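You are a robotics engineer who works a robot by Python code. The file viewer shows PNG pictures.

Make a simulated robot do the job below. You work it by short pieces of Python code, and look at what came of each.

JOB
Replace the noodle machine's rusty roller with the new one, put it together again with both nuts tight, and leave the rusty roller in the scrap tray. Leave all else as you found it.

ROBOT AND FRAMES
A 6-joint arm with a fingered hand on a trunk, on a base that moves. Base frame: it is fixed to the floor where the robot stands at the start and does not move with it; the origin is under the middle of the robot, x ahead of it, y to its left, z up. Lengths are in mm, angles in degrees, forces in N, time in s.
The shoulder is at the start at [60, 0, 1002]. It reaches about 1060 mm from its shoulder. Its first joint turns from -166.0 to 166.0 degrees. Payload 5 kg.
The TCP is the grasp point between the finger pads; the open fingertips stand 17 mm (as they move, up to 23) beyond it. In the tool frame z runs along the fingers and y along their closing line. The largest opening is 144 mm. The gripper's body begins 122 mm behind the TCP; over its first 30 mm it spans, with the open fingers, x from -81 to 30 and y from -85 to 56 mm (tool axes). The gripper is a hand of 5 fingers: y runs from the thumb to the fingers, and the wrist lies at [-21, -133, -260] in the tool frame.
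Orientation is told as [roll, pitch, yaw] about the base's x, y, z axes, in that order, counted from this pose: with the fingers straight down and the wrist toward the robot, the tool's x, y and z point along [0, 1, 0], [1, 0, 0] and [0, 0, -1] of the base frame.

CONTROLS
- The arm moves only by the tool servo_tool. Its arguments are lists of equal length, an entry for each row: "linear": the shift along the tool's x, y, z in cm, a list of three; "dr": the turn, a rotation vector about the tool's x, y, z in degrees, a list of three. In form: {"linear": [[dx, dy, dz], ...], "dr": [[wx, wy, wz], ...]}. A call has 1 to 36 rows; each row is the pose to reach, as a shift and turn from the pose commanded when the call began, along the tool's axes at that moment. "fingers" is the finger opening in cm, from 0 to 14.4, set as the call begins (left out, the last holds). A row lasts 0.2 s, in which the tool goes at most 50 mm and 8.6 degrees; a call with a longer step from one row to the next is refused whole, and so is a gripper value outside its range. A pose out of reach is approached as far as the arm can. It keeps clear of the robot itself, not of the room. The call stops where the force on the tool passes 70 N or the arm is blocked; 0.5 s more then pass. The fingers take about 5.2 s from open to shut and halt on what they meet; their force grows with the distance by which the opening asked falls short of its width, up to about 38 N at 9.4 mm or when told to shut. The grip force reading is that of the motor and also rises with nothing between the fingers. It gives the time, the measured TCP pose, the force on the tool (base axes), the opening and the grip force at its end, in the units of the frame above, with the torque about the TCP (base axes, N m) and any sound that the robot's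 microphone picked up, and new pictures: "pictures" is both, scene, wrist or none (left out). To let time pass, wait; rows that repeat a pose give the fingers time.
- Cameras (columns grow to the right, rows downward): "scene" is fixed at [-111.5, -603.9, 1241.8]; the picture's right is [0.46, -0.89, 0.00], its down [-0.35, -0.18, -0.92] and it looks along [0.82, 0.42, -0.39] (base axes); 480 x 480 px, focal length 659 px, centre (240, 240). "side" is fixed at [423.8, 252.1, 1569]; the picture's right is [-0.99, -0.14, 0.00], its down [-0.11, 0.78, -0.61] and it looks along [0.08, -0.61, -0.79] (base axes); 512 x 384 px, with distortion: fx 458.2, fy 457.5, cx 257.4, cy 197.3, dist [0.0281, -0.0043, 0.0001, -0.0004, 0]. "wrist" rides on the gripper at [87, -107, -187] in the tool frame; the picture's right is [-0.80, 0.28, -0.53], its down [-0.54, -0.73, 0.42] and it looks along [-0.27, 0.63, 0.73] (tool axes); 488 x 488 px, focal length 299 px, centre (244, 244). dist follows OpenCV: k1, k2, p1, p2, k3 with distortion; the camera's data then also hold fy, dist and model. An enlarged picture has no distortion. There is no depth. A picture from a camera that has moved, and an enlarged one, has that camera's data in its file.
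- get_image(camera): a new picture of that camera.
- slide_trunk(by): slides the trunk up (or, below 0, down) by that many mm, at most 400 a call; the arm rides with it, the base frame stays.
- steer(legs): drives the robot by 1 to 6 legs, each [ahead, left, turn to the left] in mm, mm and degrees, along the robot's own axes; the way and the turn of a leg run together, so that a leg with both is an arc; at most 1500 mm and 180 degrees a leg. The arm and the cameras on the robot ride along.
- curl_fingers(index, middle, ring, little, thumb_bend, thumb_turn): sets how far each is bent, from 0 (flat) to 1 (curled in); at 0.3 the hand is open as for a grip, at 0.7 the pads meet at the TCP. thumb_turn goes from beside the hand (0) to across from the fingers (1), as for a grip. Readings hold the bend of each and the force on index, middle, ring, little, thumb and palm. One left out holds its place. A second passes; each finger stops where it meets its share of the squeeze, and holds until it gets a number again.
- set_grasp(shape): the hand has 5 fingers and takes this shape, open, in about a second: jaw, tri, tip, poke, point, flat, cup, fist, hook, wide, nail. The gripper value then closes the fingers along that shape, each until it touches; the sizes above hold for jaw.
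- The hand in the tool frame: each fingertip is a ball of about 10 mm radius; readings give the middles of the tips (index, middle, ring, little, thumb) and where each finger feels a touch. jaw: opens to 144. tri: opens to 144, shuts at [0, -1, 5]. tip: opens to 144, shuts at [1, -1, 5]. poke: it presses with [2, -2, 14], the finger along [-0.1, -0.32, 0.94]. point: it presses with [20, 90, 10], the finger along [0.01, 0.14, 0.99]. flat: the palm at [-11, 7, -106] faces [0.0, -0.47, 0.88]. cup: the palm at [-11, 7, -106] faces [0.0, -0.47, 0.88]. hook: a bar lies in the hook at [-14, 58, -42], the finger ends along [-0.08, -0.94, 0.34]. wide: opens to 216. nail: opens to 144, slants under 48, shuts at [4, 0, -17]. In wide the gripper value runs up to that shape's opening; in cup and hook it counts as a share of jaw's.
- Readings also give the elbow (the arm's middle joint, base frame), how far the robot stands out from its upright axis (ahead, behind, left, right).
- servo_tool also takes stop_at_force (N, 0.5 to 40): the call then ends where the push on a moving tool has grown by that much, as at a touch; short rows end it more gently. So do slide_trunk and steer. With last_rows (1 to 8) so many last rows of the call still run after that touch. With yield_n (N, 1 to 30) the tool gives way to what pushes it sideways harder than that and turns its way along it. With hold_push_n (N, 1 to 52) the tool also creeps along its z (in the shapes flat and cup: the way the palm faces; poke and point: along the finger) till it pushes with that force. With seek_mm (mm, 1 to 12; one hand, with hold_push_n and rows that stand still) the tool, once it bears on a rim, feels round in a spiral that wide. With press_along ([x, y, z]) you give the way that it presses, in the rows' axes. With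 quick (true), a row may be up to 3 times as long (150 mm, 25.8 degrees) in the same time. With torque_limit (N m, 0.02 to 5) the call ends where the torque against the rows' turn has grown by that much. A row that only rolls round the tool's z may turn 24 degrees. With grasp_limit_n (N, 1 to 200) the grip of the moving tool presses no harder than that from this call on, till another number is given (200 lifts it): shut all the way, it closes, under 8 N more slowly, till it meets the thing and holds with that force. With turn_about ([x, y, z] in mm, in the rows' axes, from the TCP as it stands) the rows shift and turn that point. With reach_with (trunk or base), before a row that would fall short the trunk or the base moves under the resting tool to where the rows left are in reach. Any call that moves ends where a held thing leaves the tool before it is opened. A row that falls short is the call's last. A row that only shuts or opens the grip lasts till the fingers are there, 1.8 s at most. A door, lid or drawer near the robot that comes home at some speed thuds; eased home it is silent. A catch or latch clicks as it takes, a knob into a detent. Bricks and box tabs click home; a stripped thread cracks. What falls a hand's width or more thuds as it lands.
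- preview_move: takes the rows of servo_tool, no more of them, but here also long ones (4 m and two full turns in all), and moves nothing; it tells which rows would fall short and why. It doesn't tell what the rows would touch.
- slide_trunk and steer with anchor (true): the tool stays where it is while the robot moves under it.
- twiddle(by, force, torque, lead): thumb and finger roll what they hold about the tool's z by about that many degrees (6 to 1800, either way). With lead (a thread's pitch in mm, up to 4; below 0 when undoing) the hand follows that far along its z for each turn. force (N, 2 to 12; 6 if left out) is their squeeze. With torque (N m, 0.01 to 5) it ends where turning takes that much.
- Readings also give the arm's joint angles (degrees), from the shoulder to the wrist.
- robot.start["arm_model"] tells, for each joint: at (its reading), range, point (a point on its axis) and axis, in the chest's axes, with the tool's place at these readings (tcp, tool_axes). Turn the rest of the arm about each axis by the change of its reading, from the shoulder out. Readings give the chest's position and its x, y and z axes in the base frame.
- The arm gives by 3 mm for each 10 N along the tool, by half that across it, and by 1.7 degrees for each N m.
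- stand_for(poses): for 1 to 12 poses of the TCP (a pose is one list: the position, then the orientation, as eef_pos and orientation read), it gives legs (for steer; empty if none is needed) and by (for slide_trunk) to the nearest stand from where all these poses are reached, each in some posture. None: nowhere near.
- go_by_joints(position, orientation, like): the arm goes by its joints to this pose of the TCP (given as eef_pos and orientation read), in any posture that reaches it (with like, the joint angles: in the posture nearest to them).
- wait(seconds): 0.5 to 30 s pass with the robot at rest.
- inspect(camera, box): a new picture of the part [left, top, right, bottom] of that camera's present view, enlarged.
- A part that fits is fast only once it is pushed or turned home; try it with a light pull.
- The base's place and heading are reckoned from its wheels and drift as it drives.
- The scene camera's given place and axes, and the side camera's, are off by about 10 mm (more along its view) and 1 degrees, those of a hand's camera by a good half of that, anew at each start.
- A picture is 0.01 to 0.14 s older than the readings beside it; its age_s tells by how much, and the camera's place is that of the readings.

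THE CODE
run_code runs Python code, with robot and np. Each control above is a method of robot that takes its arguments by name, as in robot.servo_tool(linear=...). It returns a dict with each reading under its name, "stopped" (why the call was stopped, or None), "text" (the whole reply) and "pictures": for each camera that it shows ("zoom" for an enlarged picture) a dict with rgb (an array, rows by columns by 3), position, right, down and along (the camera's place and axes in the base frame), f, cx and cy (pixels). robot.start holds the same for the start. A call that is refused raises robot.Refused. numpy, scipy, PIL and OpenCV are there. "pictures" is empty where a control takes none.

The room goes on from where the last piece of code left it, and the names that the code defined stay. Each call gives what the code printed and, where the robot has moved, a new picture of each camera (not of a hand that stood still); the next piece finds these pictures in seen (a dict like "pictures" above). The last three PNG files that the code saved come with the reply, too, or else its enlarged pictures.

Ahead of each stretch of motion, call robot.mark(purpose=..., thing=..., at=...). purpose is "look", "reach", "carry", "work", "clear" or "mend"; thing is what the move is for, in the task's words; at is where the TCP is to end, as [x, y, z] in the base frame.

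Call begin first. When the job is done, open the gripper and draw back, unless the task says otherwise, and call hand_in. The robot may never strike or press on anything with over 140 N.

Request:
begin()

```text
The code runs in /workdir/runs/start0.
time: 0.0
eef_pos: [225.4, -397.2, 1024.6]
orientation: [0.0, 0.0, 0.1]
wrist_force: [-0.9, -0.5, 0.2]
moment: [-0.02, -0.02, -0.02]
width: 143.7
grip_force: 0.2
shape: jaw
bend: [0.3, 0.3, 0.3, 0.3, 0.3, 0.97]
finger forces: [0.0, 0.0, 0.1, 0.0, 0.1, 0.0]
fingertips: [[9.0, 81.0, 5.0], [-16.2, 81.8, 5.8], [-39.0, 82.4, 0.2], [-61.0, 79.8, -26.0], [-0.2, -83.1, 2.0]]
joint angles: [85.7, -4.2, 0.0, 110.0, 12.1, 89.2, -122.5]
elbow: [62.3, -12.7, 1356.2]
trunk travel left (down, up): [-411.0, 179.0]
robot x, y, heading: [-2.4, 0.4, 0.4]
stands out: [332.0, 319.0, 319.0, 485.0]
chest position: [-0.4, -1.1, 1001.7]
chest axes: [[1.0, 0.0, 0.0002], [0.0, 1.0, 0.0006], [-0.0002, -0.0006, 1.0]]
at 0 s; pictures: scene, wrist, side
```

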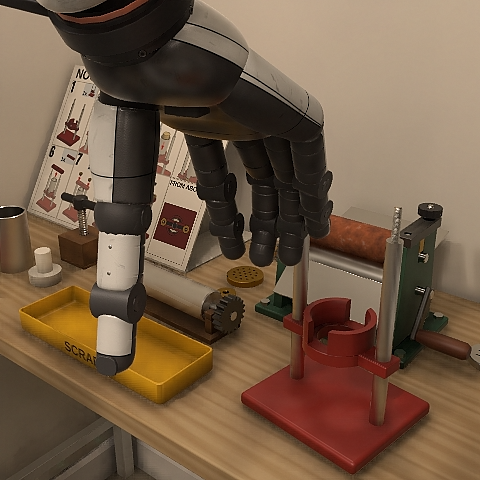

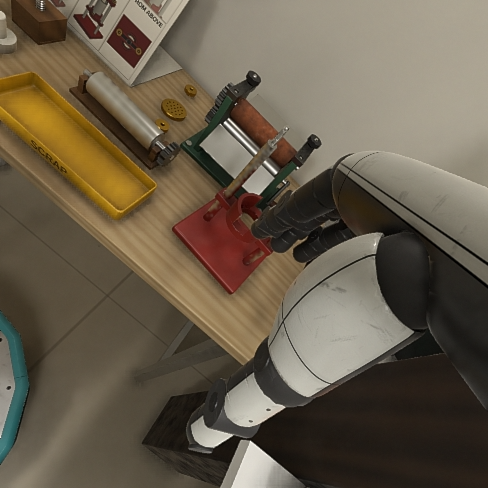

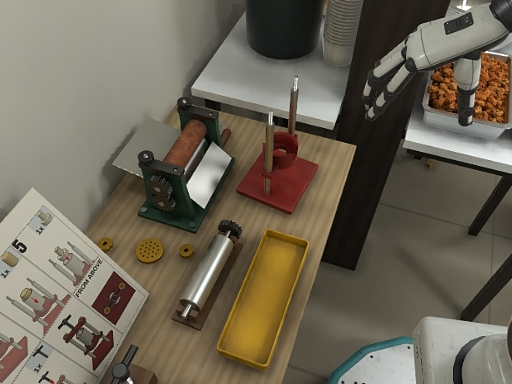

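```python
print(robot.start.keys())
print(robot.start["arm_model"])
for k,v in robot.start['pictures'].items():
    print(k, {a:(b if a!='rgb' else b.shape) for a,b in v.items()})
from PIL import Image
def zoom(cam, box, name):
    r = robot.inspect(camera=cam, box=box)
    p = r['pictures']['zoom']
    Image.fromarray(np.asarray(p['rgb']).astype(np.uint8)).save(name)
    return p
z1 = zoom('side',[100,80,260,240],'a.png')
z2 = zoom('scene',[280,180,480,380],'b.png')
z3 = zoom('wrist',[170,50,340,220],'c.png')
print({a:(b if a!='rgb' else b.shape) for a,b in z1.items()})
```

```text
dict_keys(['stopped', 'text', 'time', 'eef_pos', 'orientation', 'wrist_force', 'moment', 'width', 'grip_force', 'shape', 'bend', 'finger forces', 'fingertips', 'joint angles', 'elbow', 'trunk travel left (down, up)', 'robot x, y, heading', 'stands out', 'chest position', 'chest axes', 'pictures', 'arm_model'])
{'at': [85.68, -4.24, 0.0, 109.95, 12.14, 89.24, -122.51], 'range': [[-164.0, 164.0], [-84.0, 118.0], [0.0, 0.0], [2.0, 147.0], [-164.0, 164.0], [-164.0, 164.0], [-172.0, 172.0]], 'point': [[60.2, 0.5, -171.4], [60.2, 0.6, 0.2], [59.6, 8.4, 106.1], [61.2, -12.1, 355.9], [71.5, -148.7, 358.1], [91.8, -416.5, 282.7], [133.9, -416.6, 226.8]], 'axis': [[-0.0002, -0.0006, -1.0], [0.9972, 0.0754, -0.0002], [0.0, 0.0, 0.0], [0.9972, 0.0754, -0.0002], [0.0725, -0.96, -0.2703], [0.8842, -0.4655, 0.04], [0.6015, -0.0005, -0.7988]], 'slides': [False, False, False, False, False, False, False], 'tcp': [225.0, -395.4, 22.4], 'tool_axes': [[0.0001, 1.0, -0.0006], [1.0, -0.0001, -0.0003], [-0.0003, -0.0006, -1.0]]}
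scene {'position': array([-111.5, -603.9, 1241.8]), 'right': array([ 0.4554, -0.8903,  0.    ]), 'down': array([-0.3471, -0.1775, -0.9209]), 'along': array([ 0.8199,  0.4193, -0.3898]), 'f': 659.4, 'cx': 240.0, 'cy': 240.0, 'age_s': 0.068, 'rgb': (480, 480, 3)}
wrist {'position': array([ 117.8, -309.3, 1210.1]), 'right': array([ 0.2844, -0.7964,  0.5338]), 'down': array([-0.7247, -0.5431, -0.4241]), 'along': array([ 0.6276, -0.2663, -0.7316]), 'f': 298.6, 'cx': 244.0, 'cy': 244.0, 'age_s': 0.022, 'rgb': (488, 488, 3)}
side {'position': array([ 423.8,  252.1, 1569. ]), 'right': array([-0.9907, -0.1359,  0.    ]), 'down': array([-0.1076,  0.7844, -0.6109]), 'along': array([ 0.083 , -0.6052, -0.7917]), 'f': 458.2, 'cx': 257.4, 'cy': 197.3, 'fy': 457.5, 'dist': array([ 0.0281, -0.0043,  0.0001, -0.0004,  0.    ]), 'model': 'radial', 'age_s': 0.078, 'rgb': (384, 512, 3)}
{'position': array([ 423.8,  252.1, 1569. ]), 'right': array([-0.9907, -0.1359,  0.    ]), 'down': array([-0.1076,  0.7844, -0.6109]), 'along': array([ 0.083 , -0.6052, -0.7917]), 'f': 1099.3, 'cx': 440.9, 'cy': 281.3, 'age_s': 0.078, 'rgb': (384, 512, 3)}
at 0 s; pictures: a.png, b.png, c.png
```

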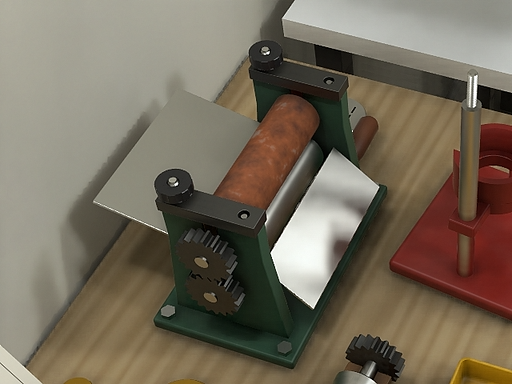

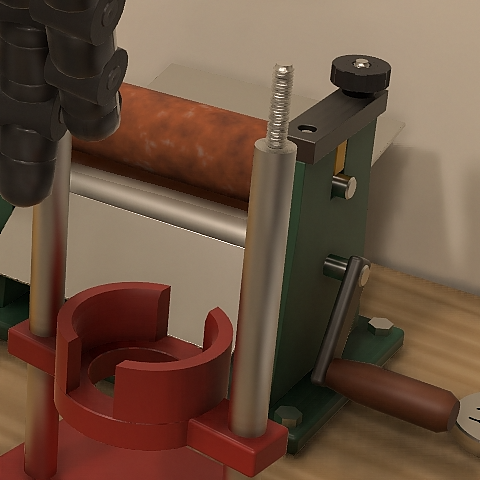

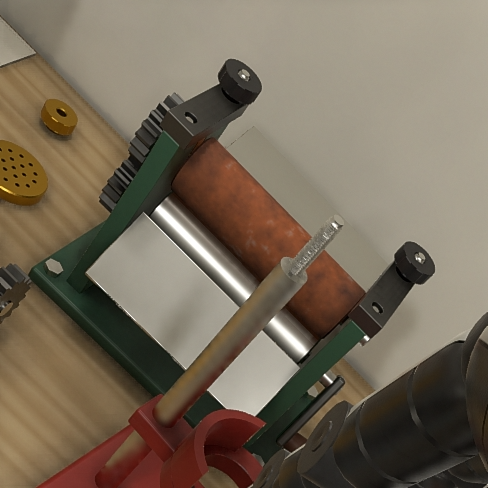

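```python
z1 = zoom('side',[0,180,160,384],'a.png')
z2 = zoom('scene',[20,50,240,280],'b.png')
z3 = zoom('wrist',[50,0,200,110],'c.png')
```

```text
at 0 s; pictures: a.png, b.png, c.png
```

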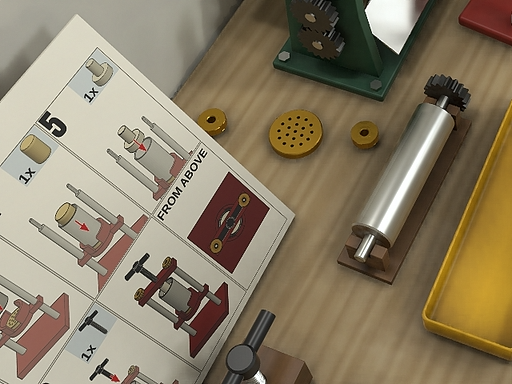

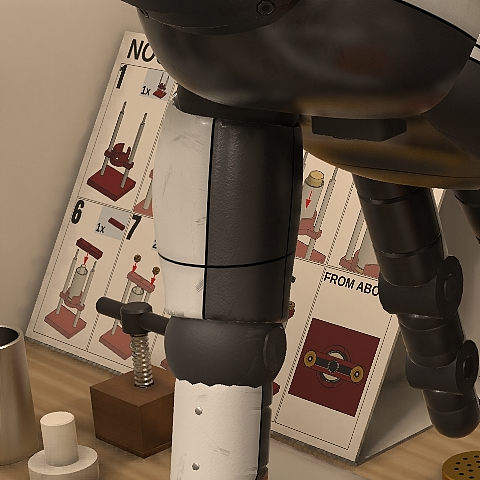

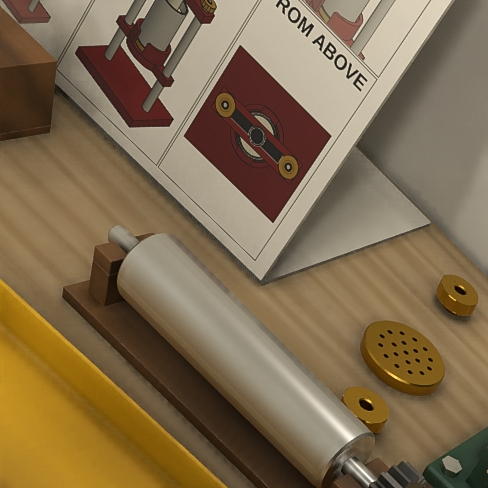

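```python
z1 = zoom('side',[125,140,205,220],'a.png')
z2 = zoom('side',[165,85,245,145],'b.png')
z3 = zoom('side',[150,205,290,340],'c.png')
```

```text
at 0 s; pictures: a.png, b.png, c.png
```

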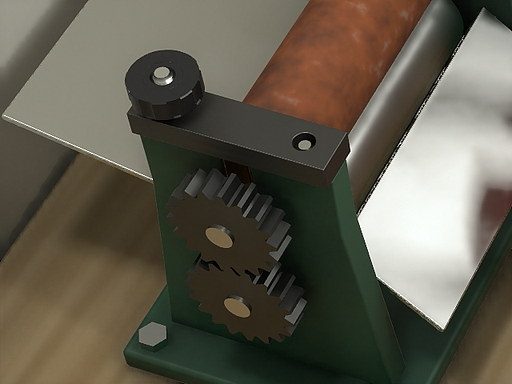

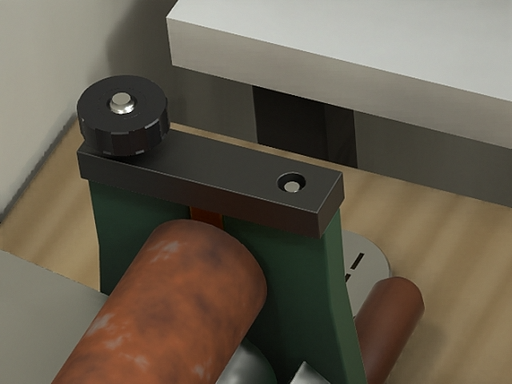

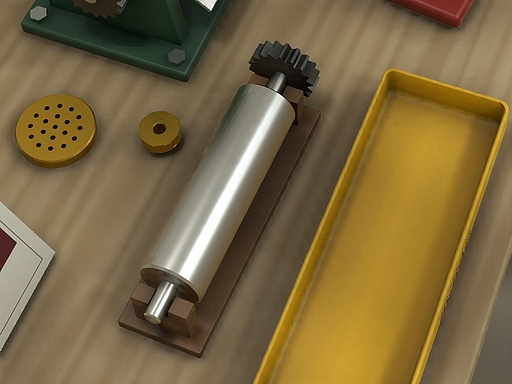

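```python
import cv2, pickle
from scipy.spatial.transform import Rotation as Rot
from PIL import ImageDraw
np.set_printoptions(precision=2, suppress=True, linewidth=160)
Z={}
def save(p,name,scale=2,grid=False):
    im=Image.fromarray(np.asarray(p['rgb']).astype(np.uint8))
    if scale!=1: im=im.resize((im.width*scale,im.height*scale),Image.LANCZOS)
    im.save(name)
def zoom(cam, box, key, name=None, scale=2):
    r = robot.inspect(camera=cam, box=box)
    p = r['pictures']['zoom']; p['cam']=cam
    Z[key]=p
    if name: save(p,name,scale)
    return p
def ray(p,u,v):
    x=(u-p['cx'])/p['f']; y=(v-p['cy'])/p.get('fy',p['f'])
    if 'dist' in p:
        K=np.array([[p['f'],0,p['cx']],[0,p['fy'],p['cy']],[0,0,1]])
        x,y=cv2.undistortPoints(np.array([[[u,v]]],float),K,np.array(p['dist']))[0,0]
    d=np.array(p['right'])*x+np.array(p['down'])*y+np.array(p['along'])
    return np.array(p['position'],float), d/np.linalg.norm(d)
def tri(rays):
    A=np.zeros((3,3));b=np.zeros(3)
    for o,d in rays:
        M=np.eye(3)-np.outer(d,d);A+=M;b+=M@o
    X=np.linalg.solve(A,b)
    return X,[float(np.linalg.norm(np.cross(X-o,d))) for o,d in rays]
def proj(p,X):
    d=np.array(X,float)-p['position']
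    z=d@p['along']
    return np.array([p['cx']+p['f']*(d@p['right'])/z, p['cy']+p.get('fy',p['f'])*(d@p['down'])/z])
def onz(p,u,v,z):
    o,d=ray(p,u,v); return o+d*(z-o[2])/d[2]
zoom('side',[110,85,260,240],'s_m','a.png')
zoom('scene',[290,190,470,370],'c_m','b.png')
zoom('wrist',[170,55,330,215],'w0_m','c.png')
for k in Z: print(k,{a:(b if a!='rgb' else b.shape) for a,b in Z[k].items()})
```

```text
s_m {'position': array([ 423.8,  252.1, 1569. ]), 'right': array([-0.99, -0.14,  0.  ]), 'down': array([-0.11,  0.78, -0.61]), 'along': array([ 0.08, -0.61, -0.79]), 'f': 1135.0, 'cx': 434.6, 'cy': 278.0, 'age_s': 0.078, 'rgb': (384, 512, 3), 'cam': 'side'}
c_m {'position': array([-111.5, -603.9, 1241.8]), 'right': array([ 0.46, -0.89,  0.  ]), 'down': array([-0.35, -0.18, -0.92]), 'along': array([ 0.82,  0.42, -0.39]), 'f': 1758.4, 'cx': -133.3, 'cy': 133.3, 'age_s': 0.068, 'rgb': (480, 480, 3), 'cam': 'scene'}
w0_m {'position': array([ 117.8, -309.3, 1210.1]), 'right': array([ 0.28, -0.8 ,  0.53]), 'down': array([-0.72, -0.54, -0.42]), 'along': array([ 0.63, -0.27, -0.73]), 'f': 910.8, 'cx': 225.7, 'cy': 576.5, 'age_s': 0.022, 'rgb': (488, 488, 3), 'cam': 'wrist'}
at 0 s; pictures: a.png, b.png, c.png
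```

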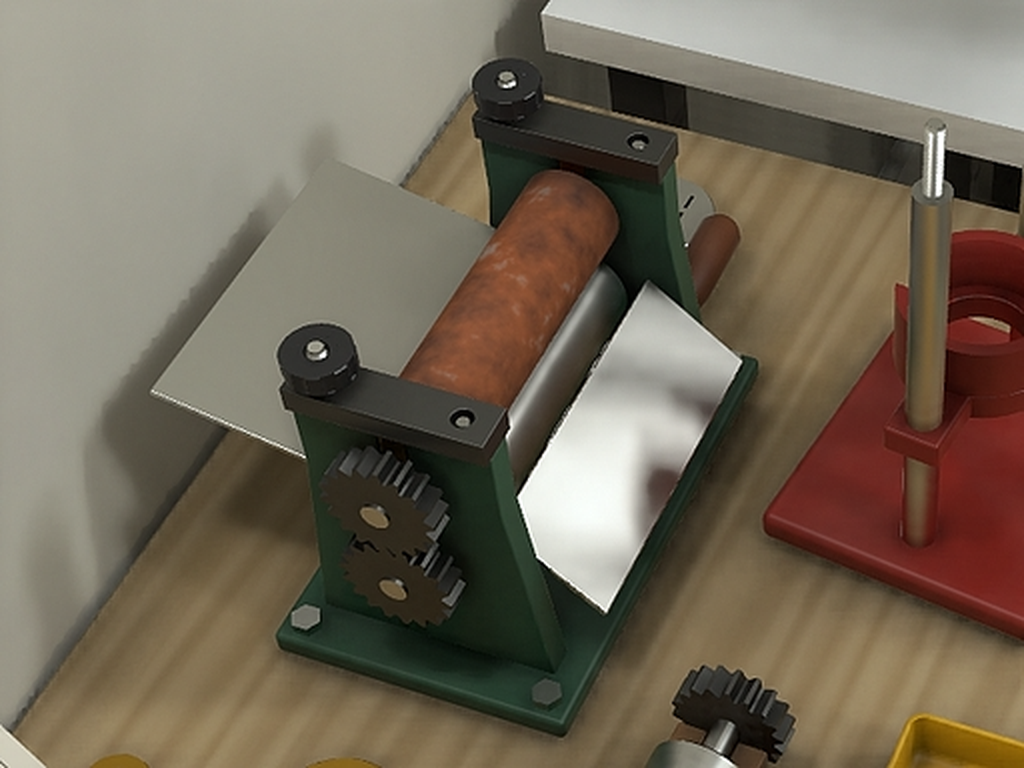

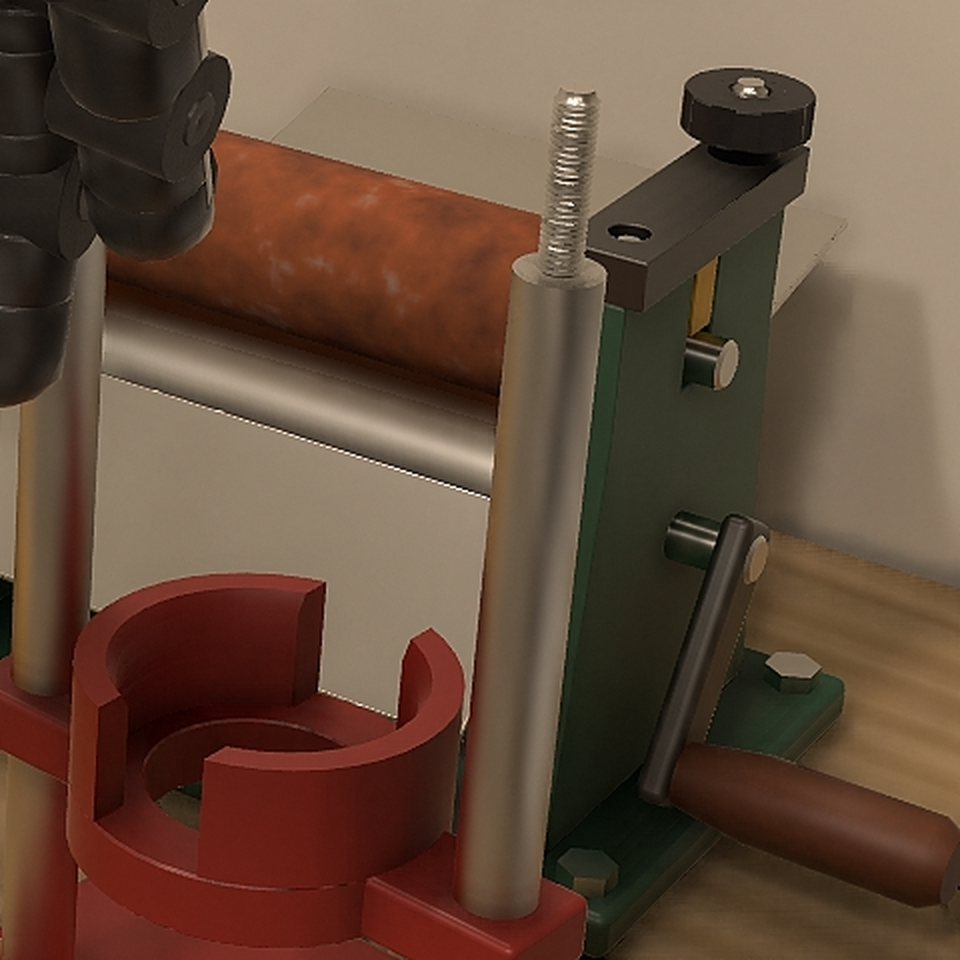

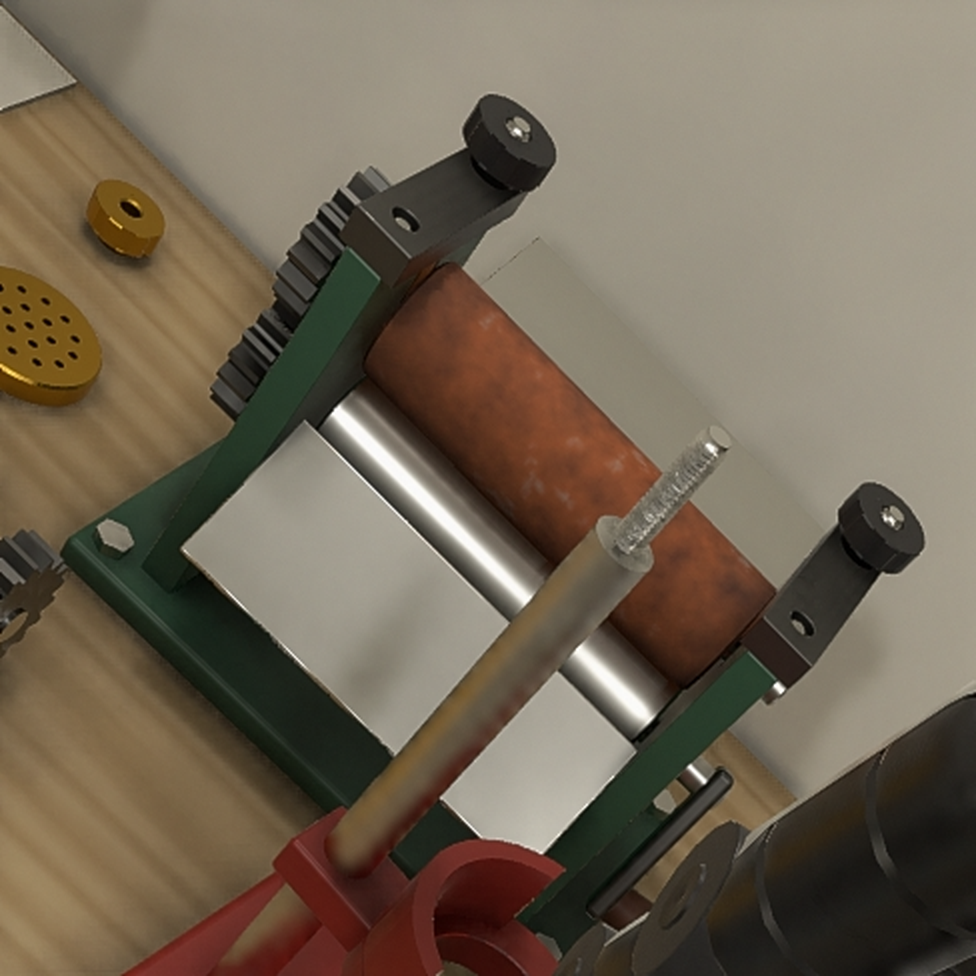

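```python
OBS={}  # name -> list of (key,u,v) in native zoom px
def add(name,key,u,v,s=2): OBS.setdefault(name,{})[key]=(u/s,v/s)
add('studA','s_m',316,347); add('studA','w0_m',520,126)
add('studB','s_m',506,77); add('studB','w0_m',894,515); add('studB','c_m',750,82)
add('holeA','s_m',462,417); add('holeA','w0_m',405,219)
add('holeB','s_m',638,141); add('holeB','w0_m',803,623); add('holeB','c_m',629,233)
add('postL','s_m',935,123); add('postL','w0_m',719,436)
add('boltAf','s_m',547,690); add('boltAf','w0_m',116,535)
add('chuteAf','s_m',606,612); add('chuteAf','w0_m',182,549)
add('capAfi','s_m',507,409); add('capAfi','w0_m',411,260)
add('capAfo','s_m',488,447); add('capAfo','w0_m',360,207)
add('capBfo','s_m',678,132); add('capBfo','w0_m',812,665); add('capBfo','c_m',646,264)
add('capBfi','s_m',660,165); add('capBfi','w0_m',763,615)
add('trayA','s_m',151,392); add('trayA','w0_m',538,238); add('trayA','c_m',329,87)
add('trayB','s_m',331,158); add('trayB','c_m',848,218)
P={}
def triall(names=None):
    for n in (names or OBS):
        if len(OBS[n])<2: continue
        X,e=tri([ray(Z[k],*uv) for k,uv in OBS[n].items()]); P[n]=X
        print(n,X,np.round(e,1))
triall()
print(np.linalg.norm(P['studA']-P['studB']),np.linalg.norm(P['studA']-P['holeA']))
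zoom('side',[80,190,330,380],'s_t','a.png')
zoom('scene',[0,200,280,480],'c_t','b.png')
zoom('wrist',[0,30,200,230],'w0_t','c.png')
```

```text
studA [ 711.35 -302.05  940.1 ] [2.6 2.6]
studB [ 674.79 -462.    950.72] [10.3  7.2 13.6]
holeA [ 654.52 -290.08  922.33] [2.5 2.5]
holeB [ 618.01 -450.19  932.73] [10.2  6.9 12.3]
postL [ 486.2  -372.29 1018.81] [4.2 4.2]
boltAf [ 633.46 -266.97  776.74] [2.6 2.6]
chuteAf [ 609.72 -288.56  808.21] [2.9 2.9]
capAfi [ 639.25 -297.85  921.39] [3.2 3.2]
capAfo [ 641.68 -277.63  922.4 ] [3.3 3.3]
capBfo [ 602.51 -457.53  932.76] [ 9.9  6.6 12.1]
capBfi [ 607.57 -439.87  922.59] [4.7 4.7]
trayA [ 798.28 -325.15  885.43] [ 8.9  9.8 14.5]
trayB [ 767.39 -469.96  888.88] [12.2 12.2]
164.41084780068184 60.72688627965237
at 0 s; pictures: a.png, b.png, c.png
```

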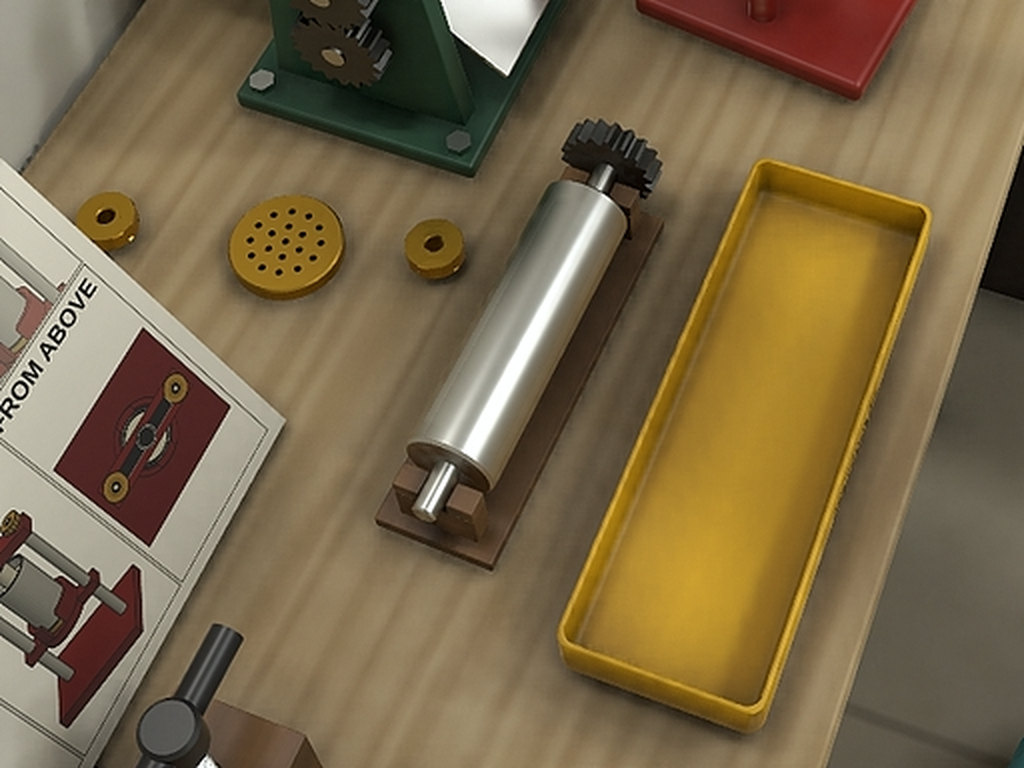

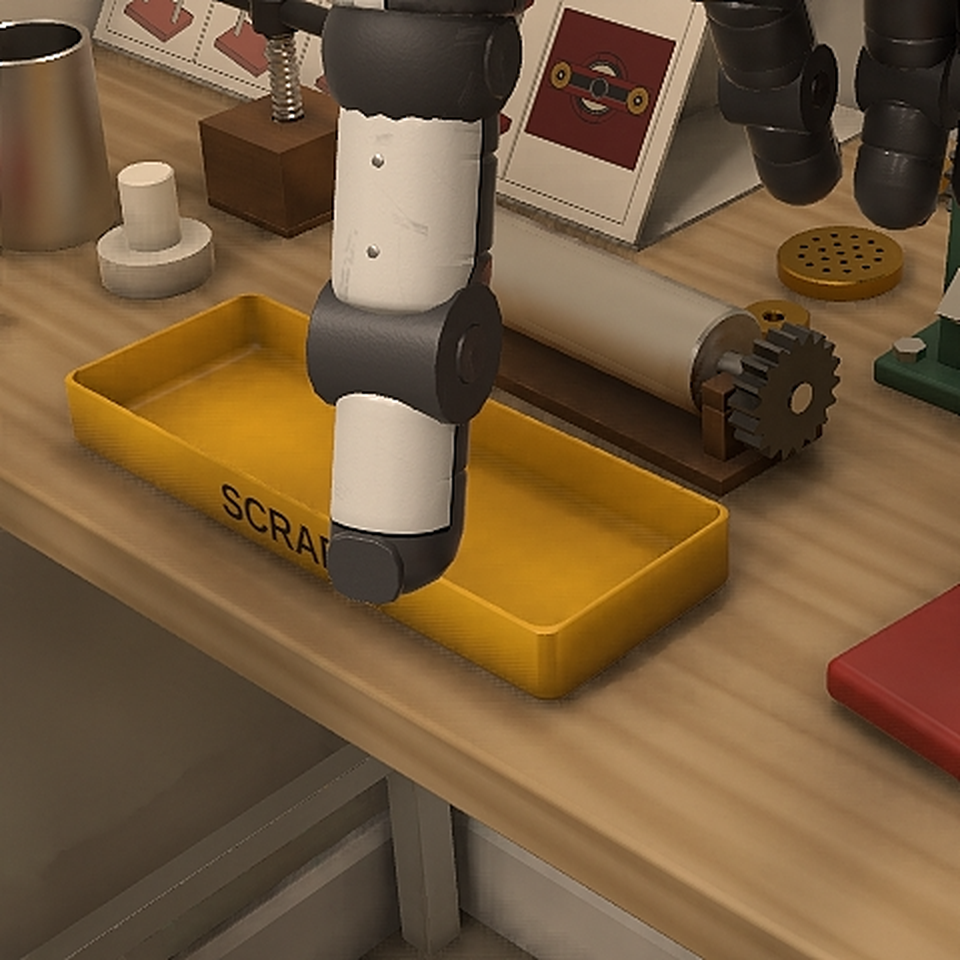

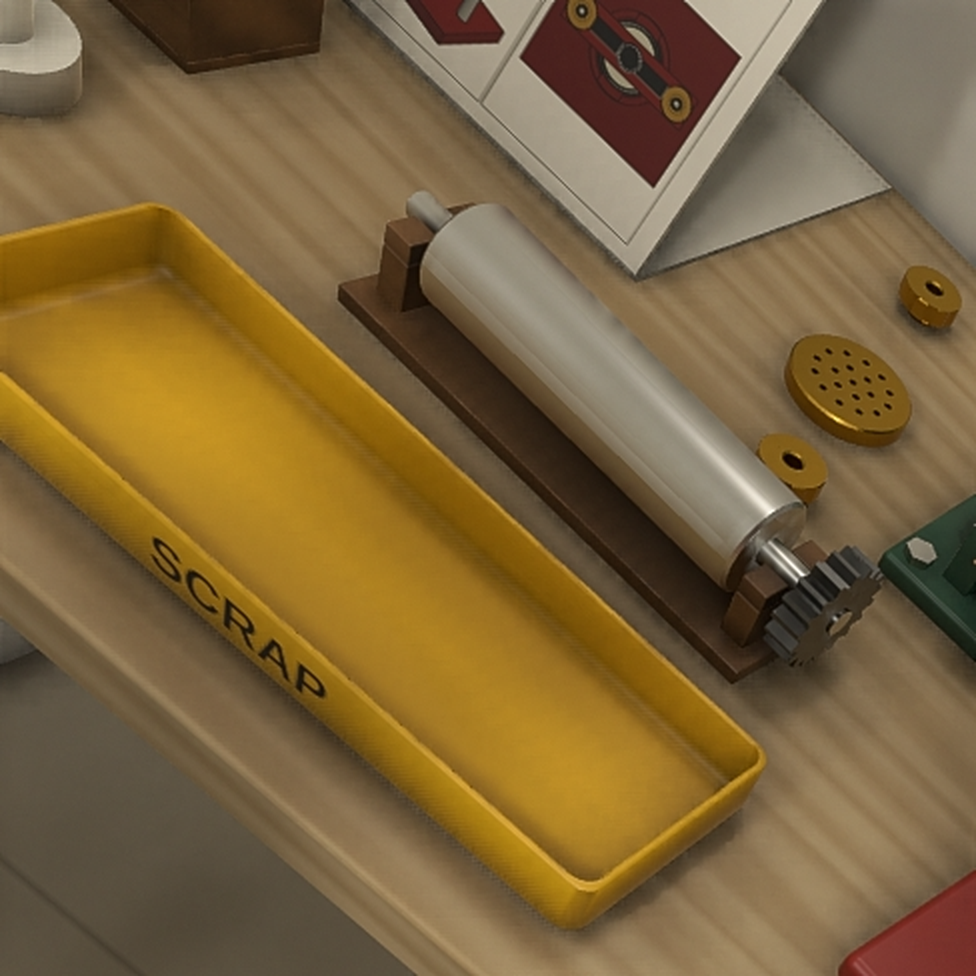

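```python
add('bn1','s_t',435,242); add('bn1','w0_t',793,461); add('bn1','c_t',773,316)
add('bn2','s_t',106,216); add('bn2','w0_t',934,288)
add('die','s_t',286,241); add('die','w0_t',854,382); add('die','c_t',841,251)
add('boltAf','c_t',910,345)
add('cardc','s_t',285,424); add('cardc','w0_t',637,277); add('cardc','c_t',637,246)
add('cardn1','s_t',176,387); add('cardn1','w0_t',677,105); add('cardn1','c_t',638,101)
add('cardn2','s_t',116,487); add('cardn2','w0_t',582,11); add('cardn2','c_t',561,76)
add('cardr1','s_t',229,405); add('cardr1','w0_t',654,187); add('cardr1','c_t',632,170)
add('cardr2','s_t',151,545); add('cardr2','w0_t',519,53); add('cardr2','c_t',524,133)
add('cardr3','s_t',144,327); add('cardr3','w0_t',742,61); add('cardr3','c_t',676,41)
add('standc1','s_t',494,563); add('standc1','w0_t',339,285)
add('standc2','s_t',663,218); add('standc2','w0_t',735,673); add('standc2','c_t',722,481)
add('newgear','w0_t',840,624); add('newgear','c_t',801,397)
add('redc','s_t',858,92); add('redc','w0_t',843,968); add('redc','c_t',830,665)
triall()
print(robot.start['text'])
zoom('side',[350,0,512,140],'s_h','a.png')
zoom('scene',[200,130,360,290],'c_h','b.png')
zoom('scene',[230,280,480,480],'c_r','c.png')
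```

```text
studA [ 711.35 -302.05  940.1 ] [2.6 2.6]
studB [ 674.79 -462.    950.72] [10.3  7.2 13.6]
holeA [ 654.52 -290.08  922.33] [2.5 2.5]
holeB [ 618.01 -450.19  932.73] [10.2  6.9 12.3]
postL [ 486.2  -372.29 1018.81] [4.2 4.2]
boltAf [ 629.9  -262.85  791.92] [ 7.1  9.9 11.4]
chuteAf [ 609.72 -288.56  808.21] [2.9 2.9]
capAfi [ 639.25 -297.85  921.39] [3.2 3.2]
capAfo [ 641.68 -277.63  922.4 ] [3.3 3.3]
capBfo [ 602.51 -457.53  932.76] [ 9.9  6.6 12.1]
capBfi [ 607.57 -439.87  922.59] [4.7 4.7]
trayA [ 798.28 -325.15  885.43] [ 8.9  9.8 14.5]
trayB [ 767.39 -469.96  888.88] [12.2 12.2]
bn1 [ 627.54 -201.22  791.55] [ 6.2 10.7 11.5]
bn2 [ 797.7  -196.82  776.72] [1.8 1.8]
die [ 701.94 -195.28  787.13] [ 7.1 11.3 12.8]
cardc [ 677.63 -103.24  779.89] [ 6.7 11.8 12.8]
cardn1 [710.21 -87.08 836.93] [ 5.2 12.1 12.7]
cardn2 [720.33 -38.5  837.14] [ 4.7 12.4 12.8]
cardr1 [693.76 -93.6  810.29] [ 4.9 12.1 12.2]
cardr2 [707.02 -24.89 811.31] [ 4.2 11.5 11.6]
cardr3 [ 722.56 -100.85  863.86] [ 5.7 12.6 13.6]
standc1 [568.59 -49.51 767.37] [0.7 0.7]
standc2 [ 520.62 -236.3   780.78] [ 6.1  9.7 10.3]
newgear [ 515.34 -269.94  835.37] [5.8 5.8]
redc [ 431.16 -326.52  784.29] [ 7.9 10.5 11. ]
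time: 0.0
eef_pos: [225.4, -397.2, 1024.6]
orientation: [0.0, 0.0, 0.1]
wrist_force: [-0.9, -0.5, 0.2]
moment: [-0.02, -0.02, -0.02]
width: 143.7
grip_force: 0.2
shape: jaw
bend: [0.3, 0.3, 0.3, 0.3, 0.3, 0.97]
finger forces: [0.0, 0.0, 0.1, 0.0, 0.1, 0.0]
fingertips: [[9.0, 81.0, 5.0], [-16.2, 81.8, 5.8], [-39.0, 82.4, 0.2], [-61.0, 79.8, -26.0], [-0.2, -83.1, 2.0]]
joint angles: [85.7, -4.2, 0.0, 110.0, 12.1, 89.2, -122.5]
elbow: [62.3, -12.7, 1356.2]
trunk travel left (down, up): [-411.0, 179.0]
robot x, y, heading: [-2.4, 0.4, 0.4]
stands out: [332.0, 319.0, 319.0, 485.0]
chest position: [-0.4, -1.1, 1001.7]
chest axes: [[1.0, 0.0, 0.0002], [0.0, 1.0, 0.0006], [-0.0002, -0.0006, 1.0]]
at 0 s; pictures: a.png, b.png, c.png
```

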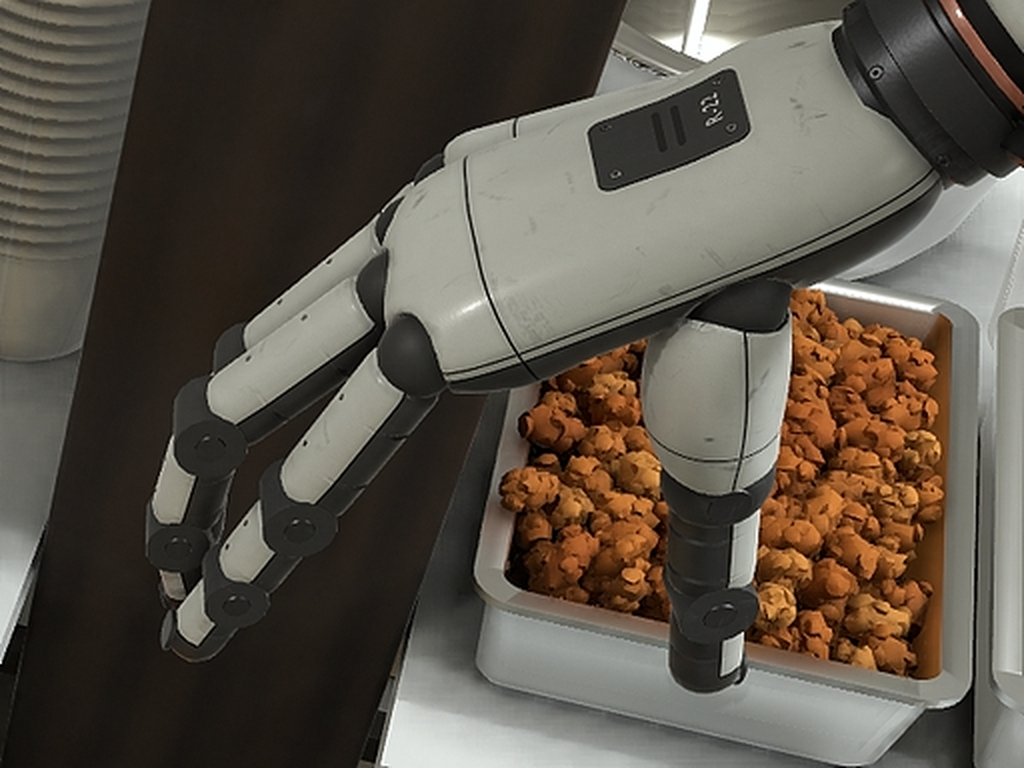

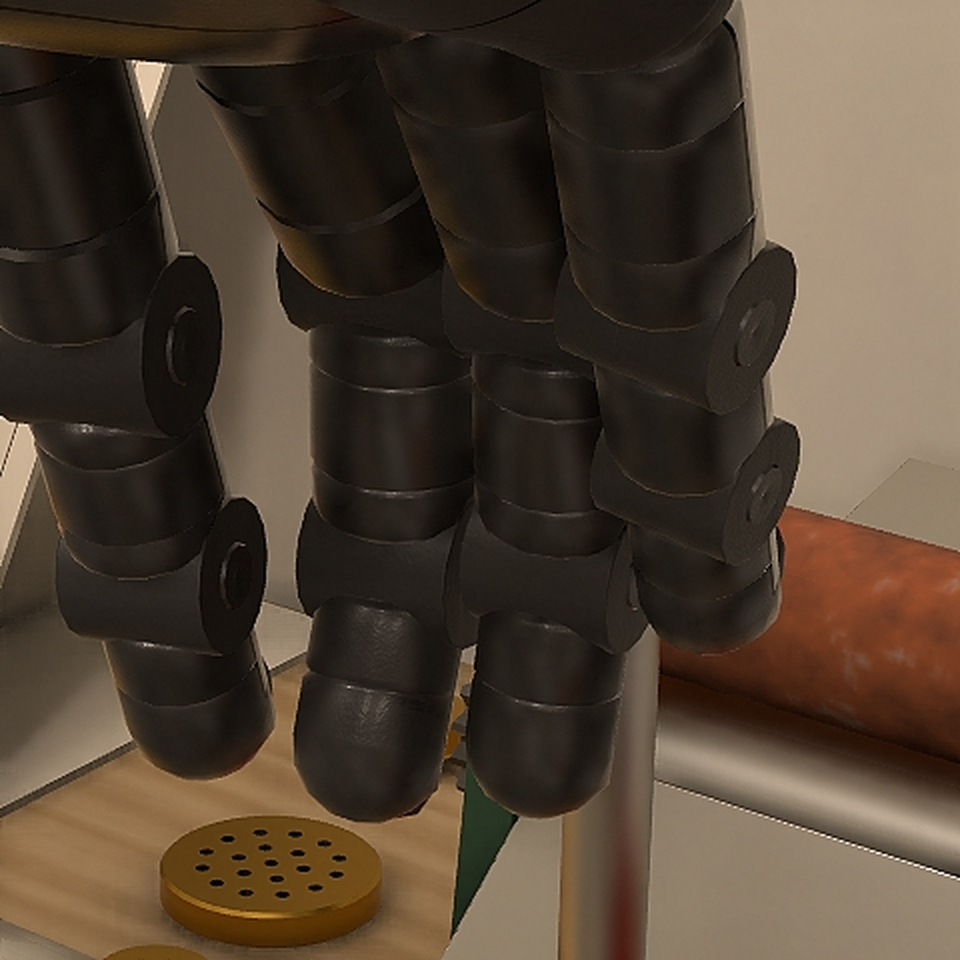

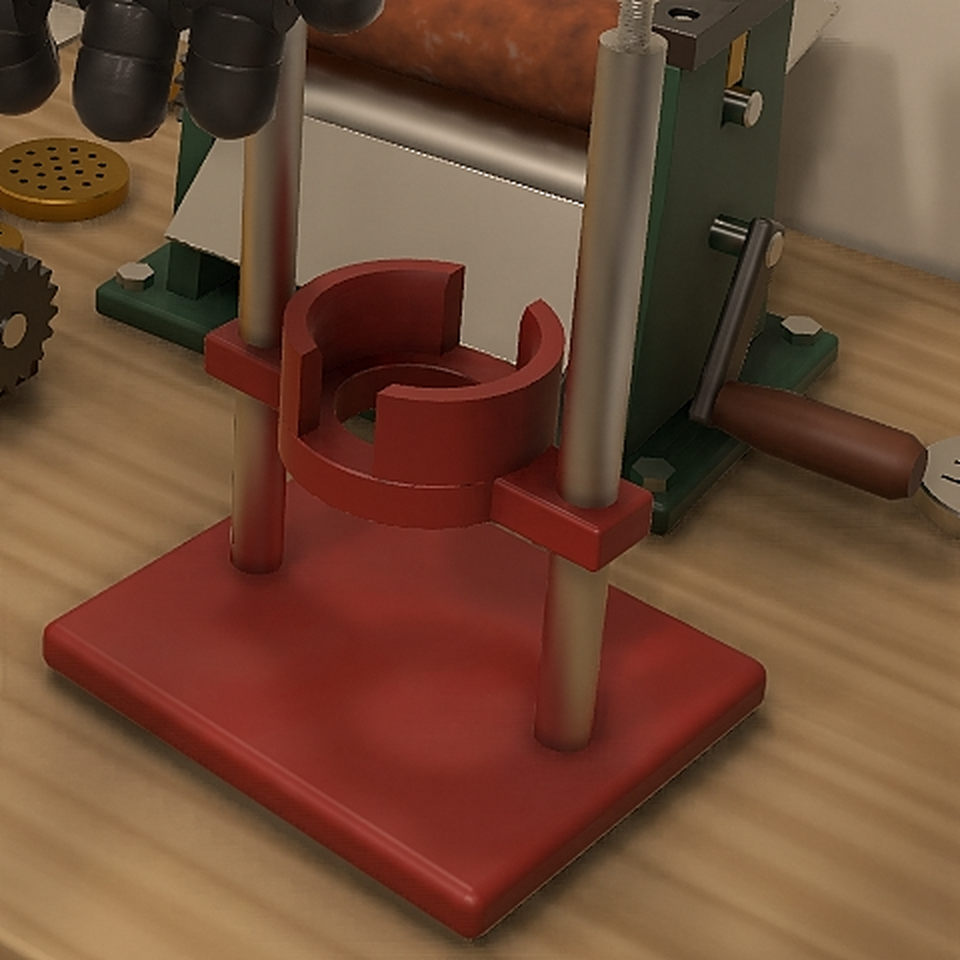

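```python
from scipy.optimize import least_squares
R0=np.array([[0,1,0],[1,0,0],[0,0,-1]],float).T
def Rof(o): return Rot.from_euler('xyz',o,degrees=True).as_matrix()@R0
def oof(R): return Rot.from_matrix(R@R0.T).as_euler('xyz',degrees=True)
st=robot.start
Rs=Rof(st['orientation']); ps=np.array(st['eef_pos'])
tips=[ps+Rs@np.array(t) for t in st['fingertips']]
KNOWN={}  # name -> (X, sigma)
for i,n in enumerate(['i0','m0','r0','l0','t0']): KNOWN[n]=(tips[i],2.0)
add('i0','c_h',198,708); add('m0','c_h',369,748); add('r0','c_h',539,746); add('l0','c_h',708,585); add('t0','c_t',392,545)
add('i0','s_h',195,628); add('t0','s_h',706,658)
def axes(p): return np.array([p['right'],p['down'],p['along']],float).T
def orth(M):
    u,s,vt=np.linalg.svd(M); return u@vt
CAL={c:np.zeros(6) for c in ['side','scene','wrist']}
DEL={}
def corr(p,cal=None,extra=None):
    c=(cal or CAL)[p['cam']]
    if extra is not None: c=c+extra
    A=orth(axes(p)); q=dict(p)
    q['position']=np.array(p['position'])+A@c[:3]
    A2=A@Rot.from_rotvec(np.radians(c[3:])).as_matrix()
    q['right'],q['down'],q['along']=A2.T
    return q
SAMEZ=[['studA','studB'],['holeA','holeB','capAfi','capAfo','capBfo','capBfi'],['trayA','trayB'],['bn1','bn2'],['cardn1','cardn2'],['cardr1','cardr2'],['standc1','standc2']]
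def bundle(verbose=True):
    global CAL,DEL
    names=[n for n in OBS if len(OBS[n])>=2 or n in KNOWN]
    cams=['side','scene','wrist']
    views=sorted({k.split('_')[0] for n in names for k in OBS[n] if Z[k]['cam']=='wrist'})
    X0=[]
    for n in names:
        X0.append(KNOWN[n][0] if n in KNOWN else tri([ray(corr(Z[k]),*uv) for k,uv in OBS[n].items()])[0])
    nv=len(views)
    x0=np.concatenate([CAL[c] for c in cams]+[np.zeros(6*nv)]+X0)
    keys={k for n in names for k in OBS[n]}
    def res(x,detail=False):
        cal={c:x[6*i:6*i+6] for i,c in enumerate(cams)}
        dv={v:x[18+6*i:24+6*i] for i,v in enumerate(views)}
        X=dict(zip(names,x[18+6*nv:].reshape(-1,3)))
        C={k:corr(Z[k],cal,dv.get(k.split('_')[0])) for k in keys}
        r=[];det={}
        for n in names:
            for k,uv in OBS[n].items():
                e=(proj(C[k],X[n])-uv); r+=list(e/0.8); det[(n,k)]=e
            if n in KNOWN: r+=list((X[n]-KNOWN[n][0])/KNOWN[n][1])
        for g in SAMEZ:
            g=[n for n in g if n in X]
            zz=np.array([X[n][2] for n in g]); r+=list((zz-zz.mean())/0.2)
        for c in cams:
            s=np.array([8,8,14,.8,.8,.8])*(0.55 if c=='wrist' else 1); r+=list(cal[c]/s)
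        for v in views: r+=list(dv[v]/np.array([.4,.4,.4,.1,.1,.1]))
        return (cal,X,det,dv) if detail else np.array(r)
    sol=least_squares(res,x0,loss='soft_l1',f_scale=2)
    CAL,X,det,DEL=res(sol.x,True); P.update(X)
    cov=np.linalg.inv(sol.jac.T@sol.jac); sd=np.sqrt(np.diag(cov))[18+6*nv:].reshape(-1,3)
    print('cost',sol.cost,CAL,DEL)
    if verbose:
        for n,s in zip(names,sd): print(n,X[n],'sd',s,'maxres',round(max(np.abs(det[(n,k)]).max() for k in OBS[n]),1), (X[n]-KNOWN[n][0]) if n in KNOWN else '')
bundle()
AM=st['arm_model']
def fk(q,chest=np.array([-0.4,-1.1,1001.7]),allp=False):
    R=np.eye(3);t=np.zeros(3);pts=[]
    for i in range(7):
        a=np.array(AM['axis'][i]);p=np.array(AM['point'][i])
        pts.append(R@p+t+chest)
        if np.linalg.norm(a)<.5: continue
        Ri=Rot.from_rotvec(a/np.linalg.norm(a)*np.radians(q[i]-AM['at'][i])).as_matrix()
        t=R@(p-Ri@p)+t; R=R@Ri
    pos=R@np.array(AM['tcp'])+t+chest; Rt=R@np.array(AM['tool_axes']).T
    return (pos,Rt,pts) if allp else (pos,Rt)
RG=np.array(AM['range']); IDX=[0,1,3,4,5,6]
def ik(pos,R,q0,chest=np.array([-0.4,-1.1,1001.7])):
    def f(x):
        q=np.zeros(7);q[IDX]=x; p,Rt=fk(q,chest)
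        return np.concatenate([p-pos,200*Rot.from_matrix(Rt@R.T).as_rotvec()])
    x0=np.clip(np.array(q0,float)[IDX],RG[IDX,0]+.01,RG[IDX,1]-.01)
    s=least_squares(f,x0,bounds=(RG[IDX,0],RG[IDX,1]))
    q=np.zeros(7);q[IDX]=s.x
    return q,np.linalg.norm(s.fun)
print(fk(st['joint angles'],allp=True))
```

```text
cost 30.00438881048261 {'side': array([-2.09,  2.51, -8.05,  0.61,  0.18, -0.28]), 'scene': array([ 2.38,  4.36,  7.15, -1.11,  0.2 ,  0.37]), 'wrist': array([ 0.96,  2.73,  3.15,  0.22, -0.17,  0.36])} {'w0': array([ 0.01,  0.02,  0.01,  0.01, -0.01,  0.02])}
studA [ 713.34 -305.77  941.02] sd [4.73 3.04 2.48] maxres 0.6 
studB [ 678.76 -470.21  940.99] sd [4.51 2.58 2.48] maxres 0.6 
holeA [ 655.46 -293.6   923.74] sd [4.2  2.85 2.34] maxres 0.5 
holeB [ 620.42 -458.13  923.69] sd [3.97 2.3  2.33] maxres 0.7 
postL [ 486.07 -376.71 1020.6 ] sd [2.68 1.85 1.73] maxres 0.3 
boltAf [ 632.17 -269.54  780.63] sd [4.25 2.92 3.37] maxres 0.4 
chuteAf [ 608.67 -291.36  811.91] sd [3.99 2.72 3.11] maxres 0.1 
capAfi [ 639.54 -301.37  923.66] sd [4.06 2.74 2.33] maxres 0.7 
capAfo [ 642.69 -281.27  923.77] sd [4.09 2.86 2.33] maxres 0.8 
capBfo [ 604.85 -465.51  923.73] sd [3.84 2.24 2.32] maxres 0.7 
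capBfi [ 608.77 -444.34  923.8 ] sd [3.88 2.29 2.33] maxres 0.7 
trayA [ 805.   -332.52  872.77] sd [5.72 3.39 3.2 ] maxres 0.4 
trayB [ 772.21 -483.13  872.85] sd [5.56 3.09 3.2 ] maxres 0.5 
bn1 [ 630.05 -207.38  779.75] sd [4.24 3.29 3.47] maxres 0.4 
bn2 [ 797.65 -199.26  779.74] sd [5.92 4.02 3.5 ] maxres 0.1 
die [ 706.11 -201.33  774.09] sd [4.99 3.62 3.62] maxres 0.3 
cardc [ 681.66 -108.44  766.64] sd [4.86 4.18 3.63] maxres 1.5 
cardn1 [715.64 -91.79 823.26] sd [5.05 4.37 3.22] maxres 0.3 
cardn2 [726.15 -42.53 823.23] sd [5.2  4.78 3.22] maxres 0.3 
cardr1 [698.26 -98.6  797.13] sd [4.95 4.28 3.4 ] maxres 1.0 
cardr2 [712.44 -28.65 797.2 ] sd [5.15 4.86 3.4 ] maxres 1.5 
cardr3 [ 728.5  -105.8   850.17] sd [5.1  4.31 3.07] maxres 0.9 
standc1 [567.56 -52.28 771.25] sd [3.95 4.27 3.24] maxres 0.3 
standc2 [ 520.75 -242.79  771.23] sd [3.34 2.68 3.23] maxres 0.7 
newgear [ 544.23 -264.58  801.02] sd [3.89 2.68 3.26] maxres 0.1 
redc [ 429.85 -333.42  777.12] sd [2.66 1.89 3.21] maxres 3.2 
i0 [ 306.18 -388.8  1020.66] sd [1.39 1.08 1.09] maxres 0.1 [-0.21 -0.74  1.06]
m0 [ 307.31 -412.71 1019.46] sd [1.73 1.16 1.21] maxres 0.0 [0.09 0.55 0.66]
r0 [ 307.75 -435.79 1024.38] sd [1.76 1.14 1.21] maxres 0.0 [-0.12  0.27 -0.02]
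l0 [ 305.42 -457.75 1051.12] sd [1.82 1.15 1.19] maxres 0.0 [0.12 0.31 0.52]
t0 [ 142.44 -397.55 1020.83] sd [1.58 1.21 1.24] maxres 0.5 [ 0.14 -0.   -1.77]
(array([ 224.18, -396.43, 1023.33]), array([[ 0.,  1., -0.],
       [ 1., -0.,  0.],
       [ 0., -0., -1.]]), [array([ 59.8,  -0.6, 830.3]), array([  59.8,   -0.5, 1001.9]), array([  59.21,    7.23, 1107.81]), array([  60.81,  -13.45, 1357.59]), array([  71.07, -150.05, 1359.58]), array([  91.26, -417.74, 1283.75]), array([ 133.3 , -417.8 , 1227.81])])
at 0 s; pictures: none, as the robot has not moved
```

```python
def plan(p,z,x0,x1,y0,y1,name,s=1.4,step=50):
    q=corr(p)
    W=int((y1-y0)*s);H=int((x1-x0)*s)
    yy,xx=np.meshgrid(y1-(np.arange(W)+.5)/s,x1-(np.arange(H)+.5)/s)
    D=np.stack([xx,yy,np.full_like(xx,z)],-1)-q['position']
    zz=D@q['along']
    u=q['cx']+q['f']*(D@q['right'])/zz-.5; v=q['cy']+q['f']*(D@q['down'])/zz-.5
    im=cv2.remap(np.asarray(p['rgb']).astype(np.uint8),u.astype(np.float32),v.astype(np.float32),cv2.INTER_CUBIC)
    im=Image.fromarray(im);d=ImageDraw.Draw(im,'RGBA')
    for x in range(int(np.ceil(x0/step)*step),int(x1),step):
        d.line([(0,(x1-x)*s),(W,(x1-x)*s)],fill=(0,255,255,90)); d.text((2,(x1-x)*s),str(x),fill=(0,255,255,255))
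    for y in range(int(np.ceil(y0/step)*step),int(y1),step):
        d.line([((y1-y)*s,0),((y1-y)*s,H)],fill=(0,255,255,90)); d.text(((y1-y)*s+2,2),str(y),fill=(0,255,255,255))
    im.save(name)
zoom('side',[0,0,512,384],'s_all'); zoom('scene',[0,0,480,480],'c_all'); zoom('wrist',[0,0,488,488],'w0_all')
plan(Z['s_all'],766,300,950,-700,100,'a.png',1.3)
plan(Z['c_all'],766,300,950,-600,300,'b.png',1.15)
plan(Z['w0_all'],766,300,950,-700,200,'c.png',1.15)
```

```text
at 0 s; pictures: a.png, b.png, c.png
```

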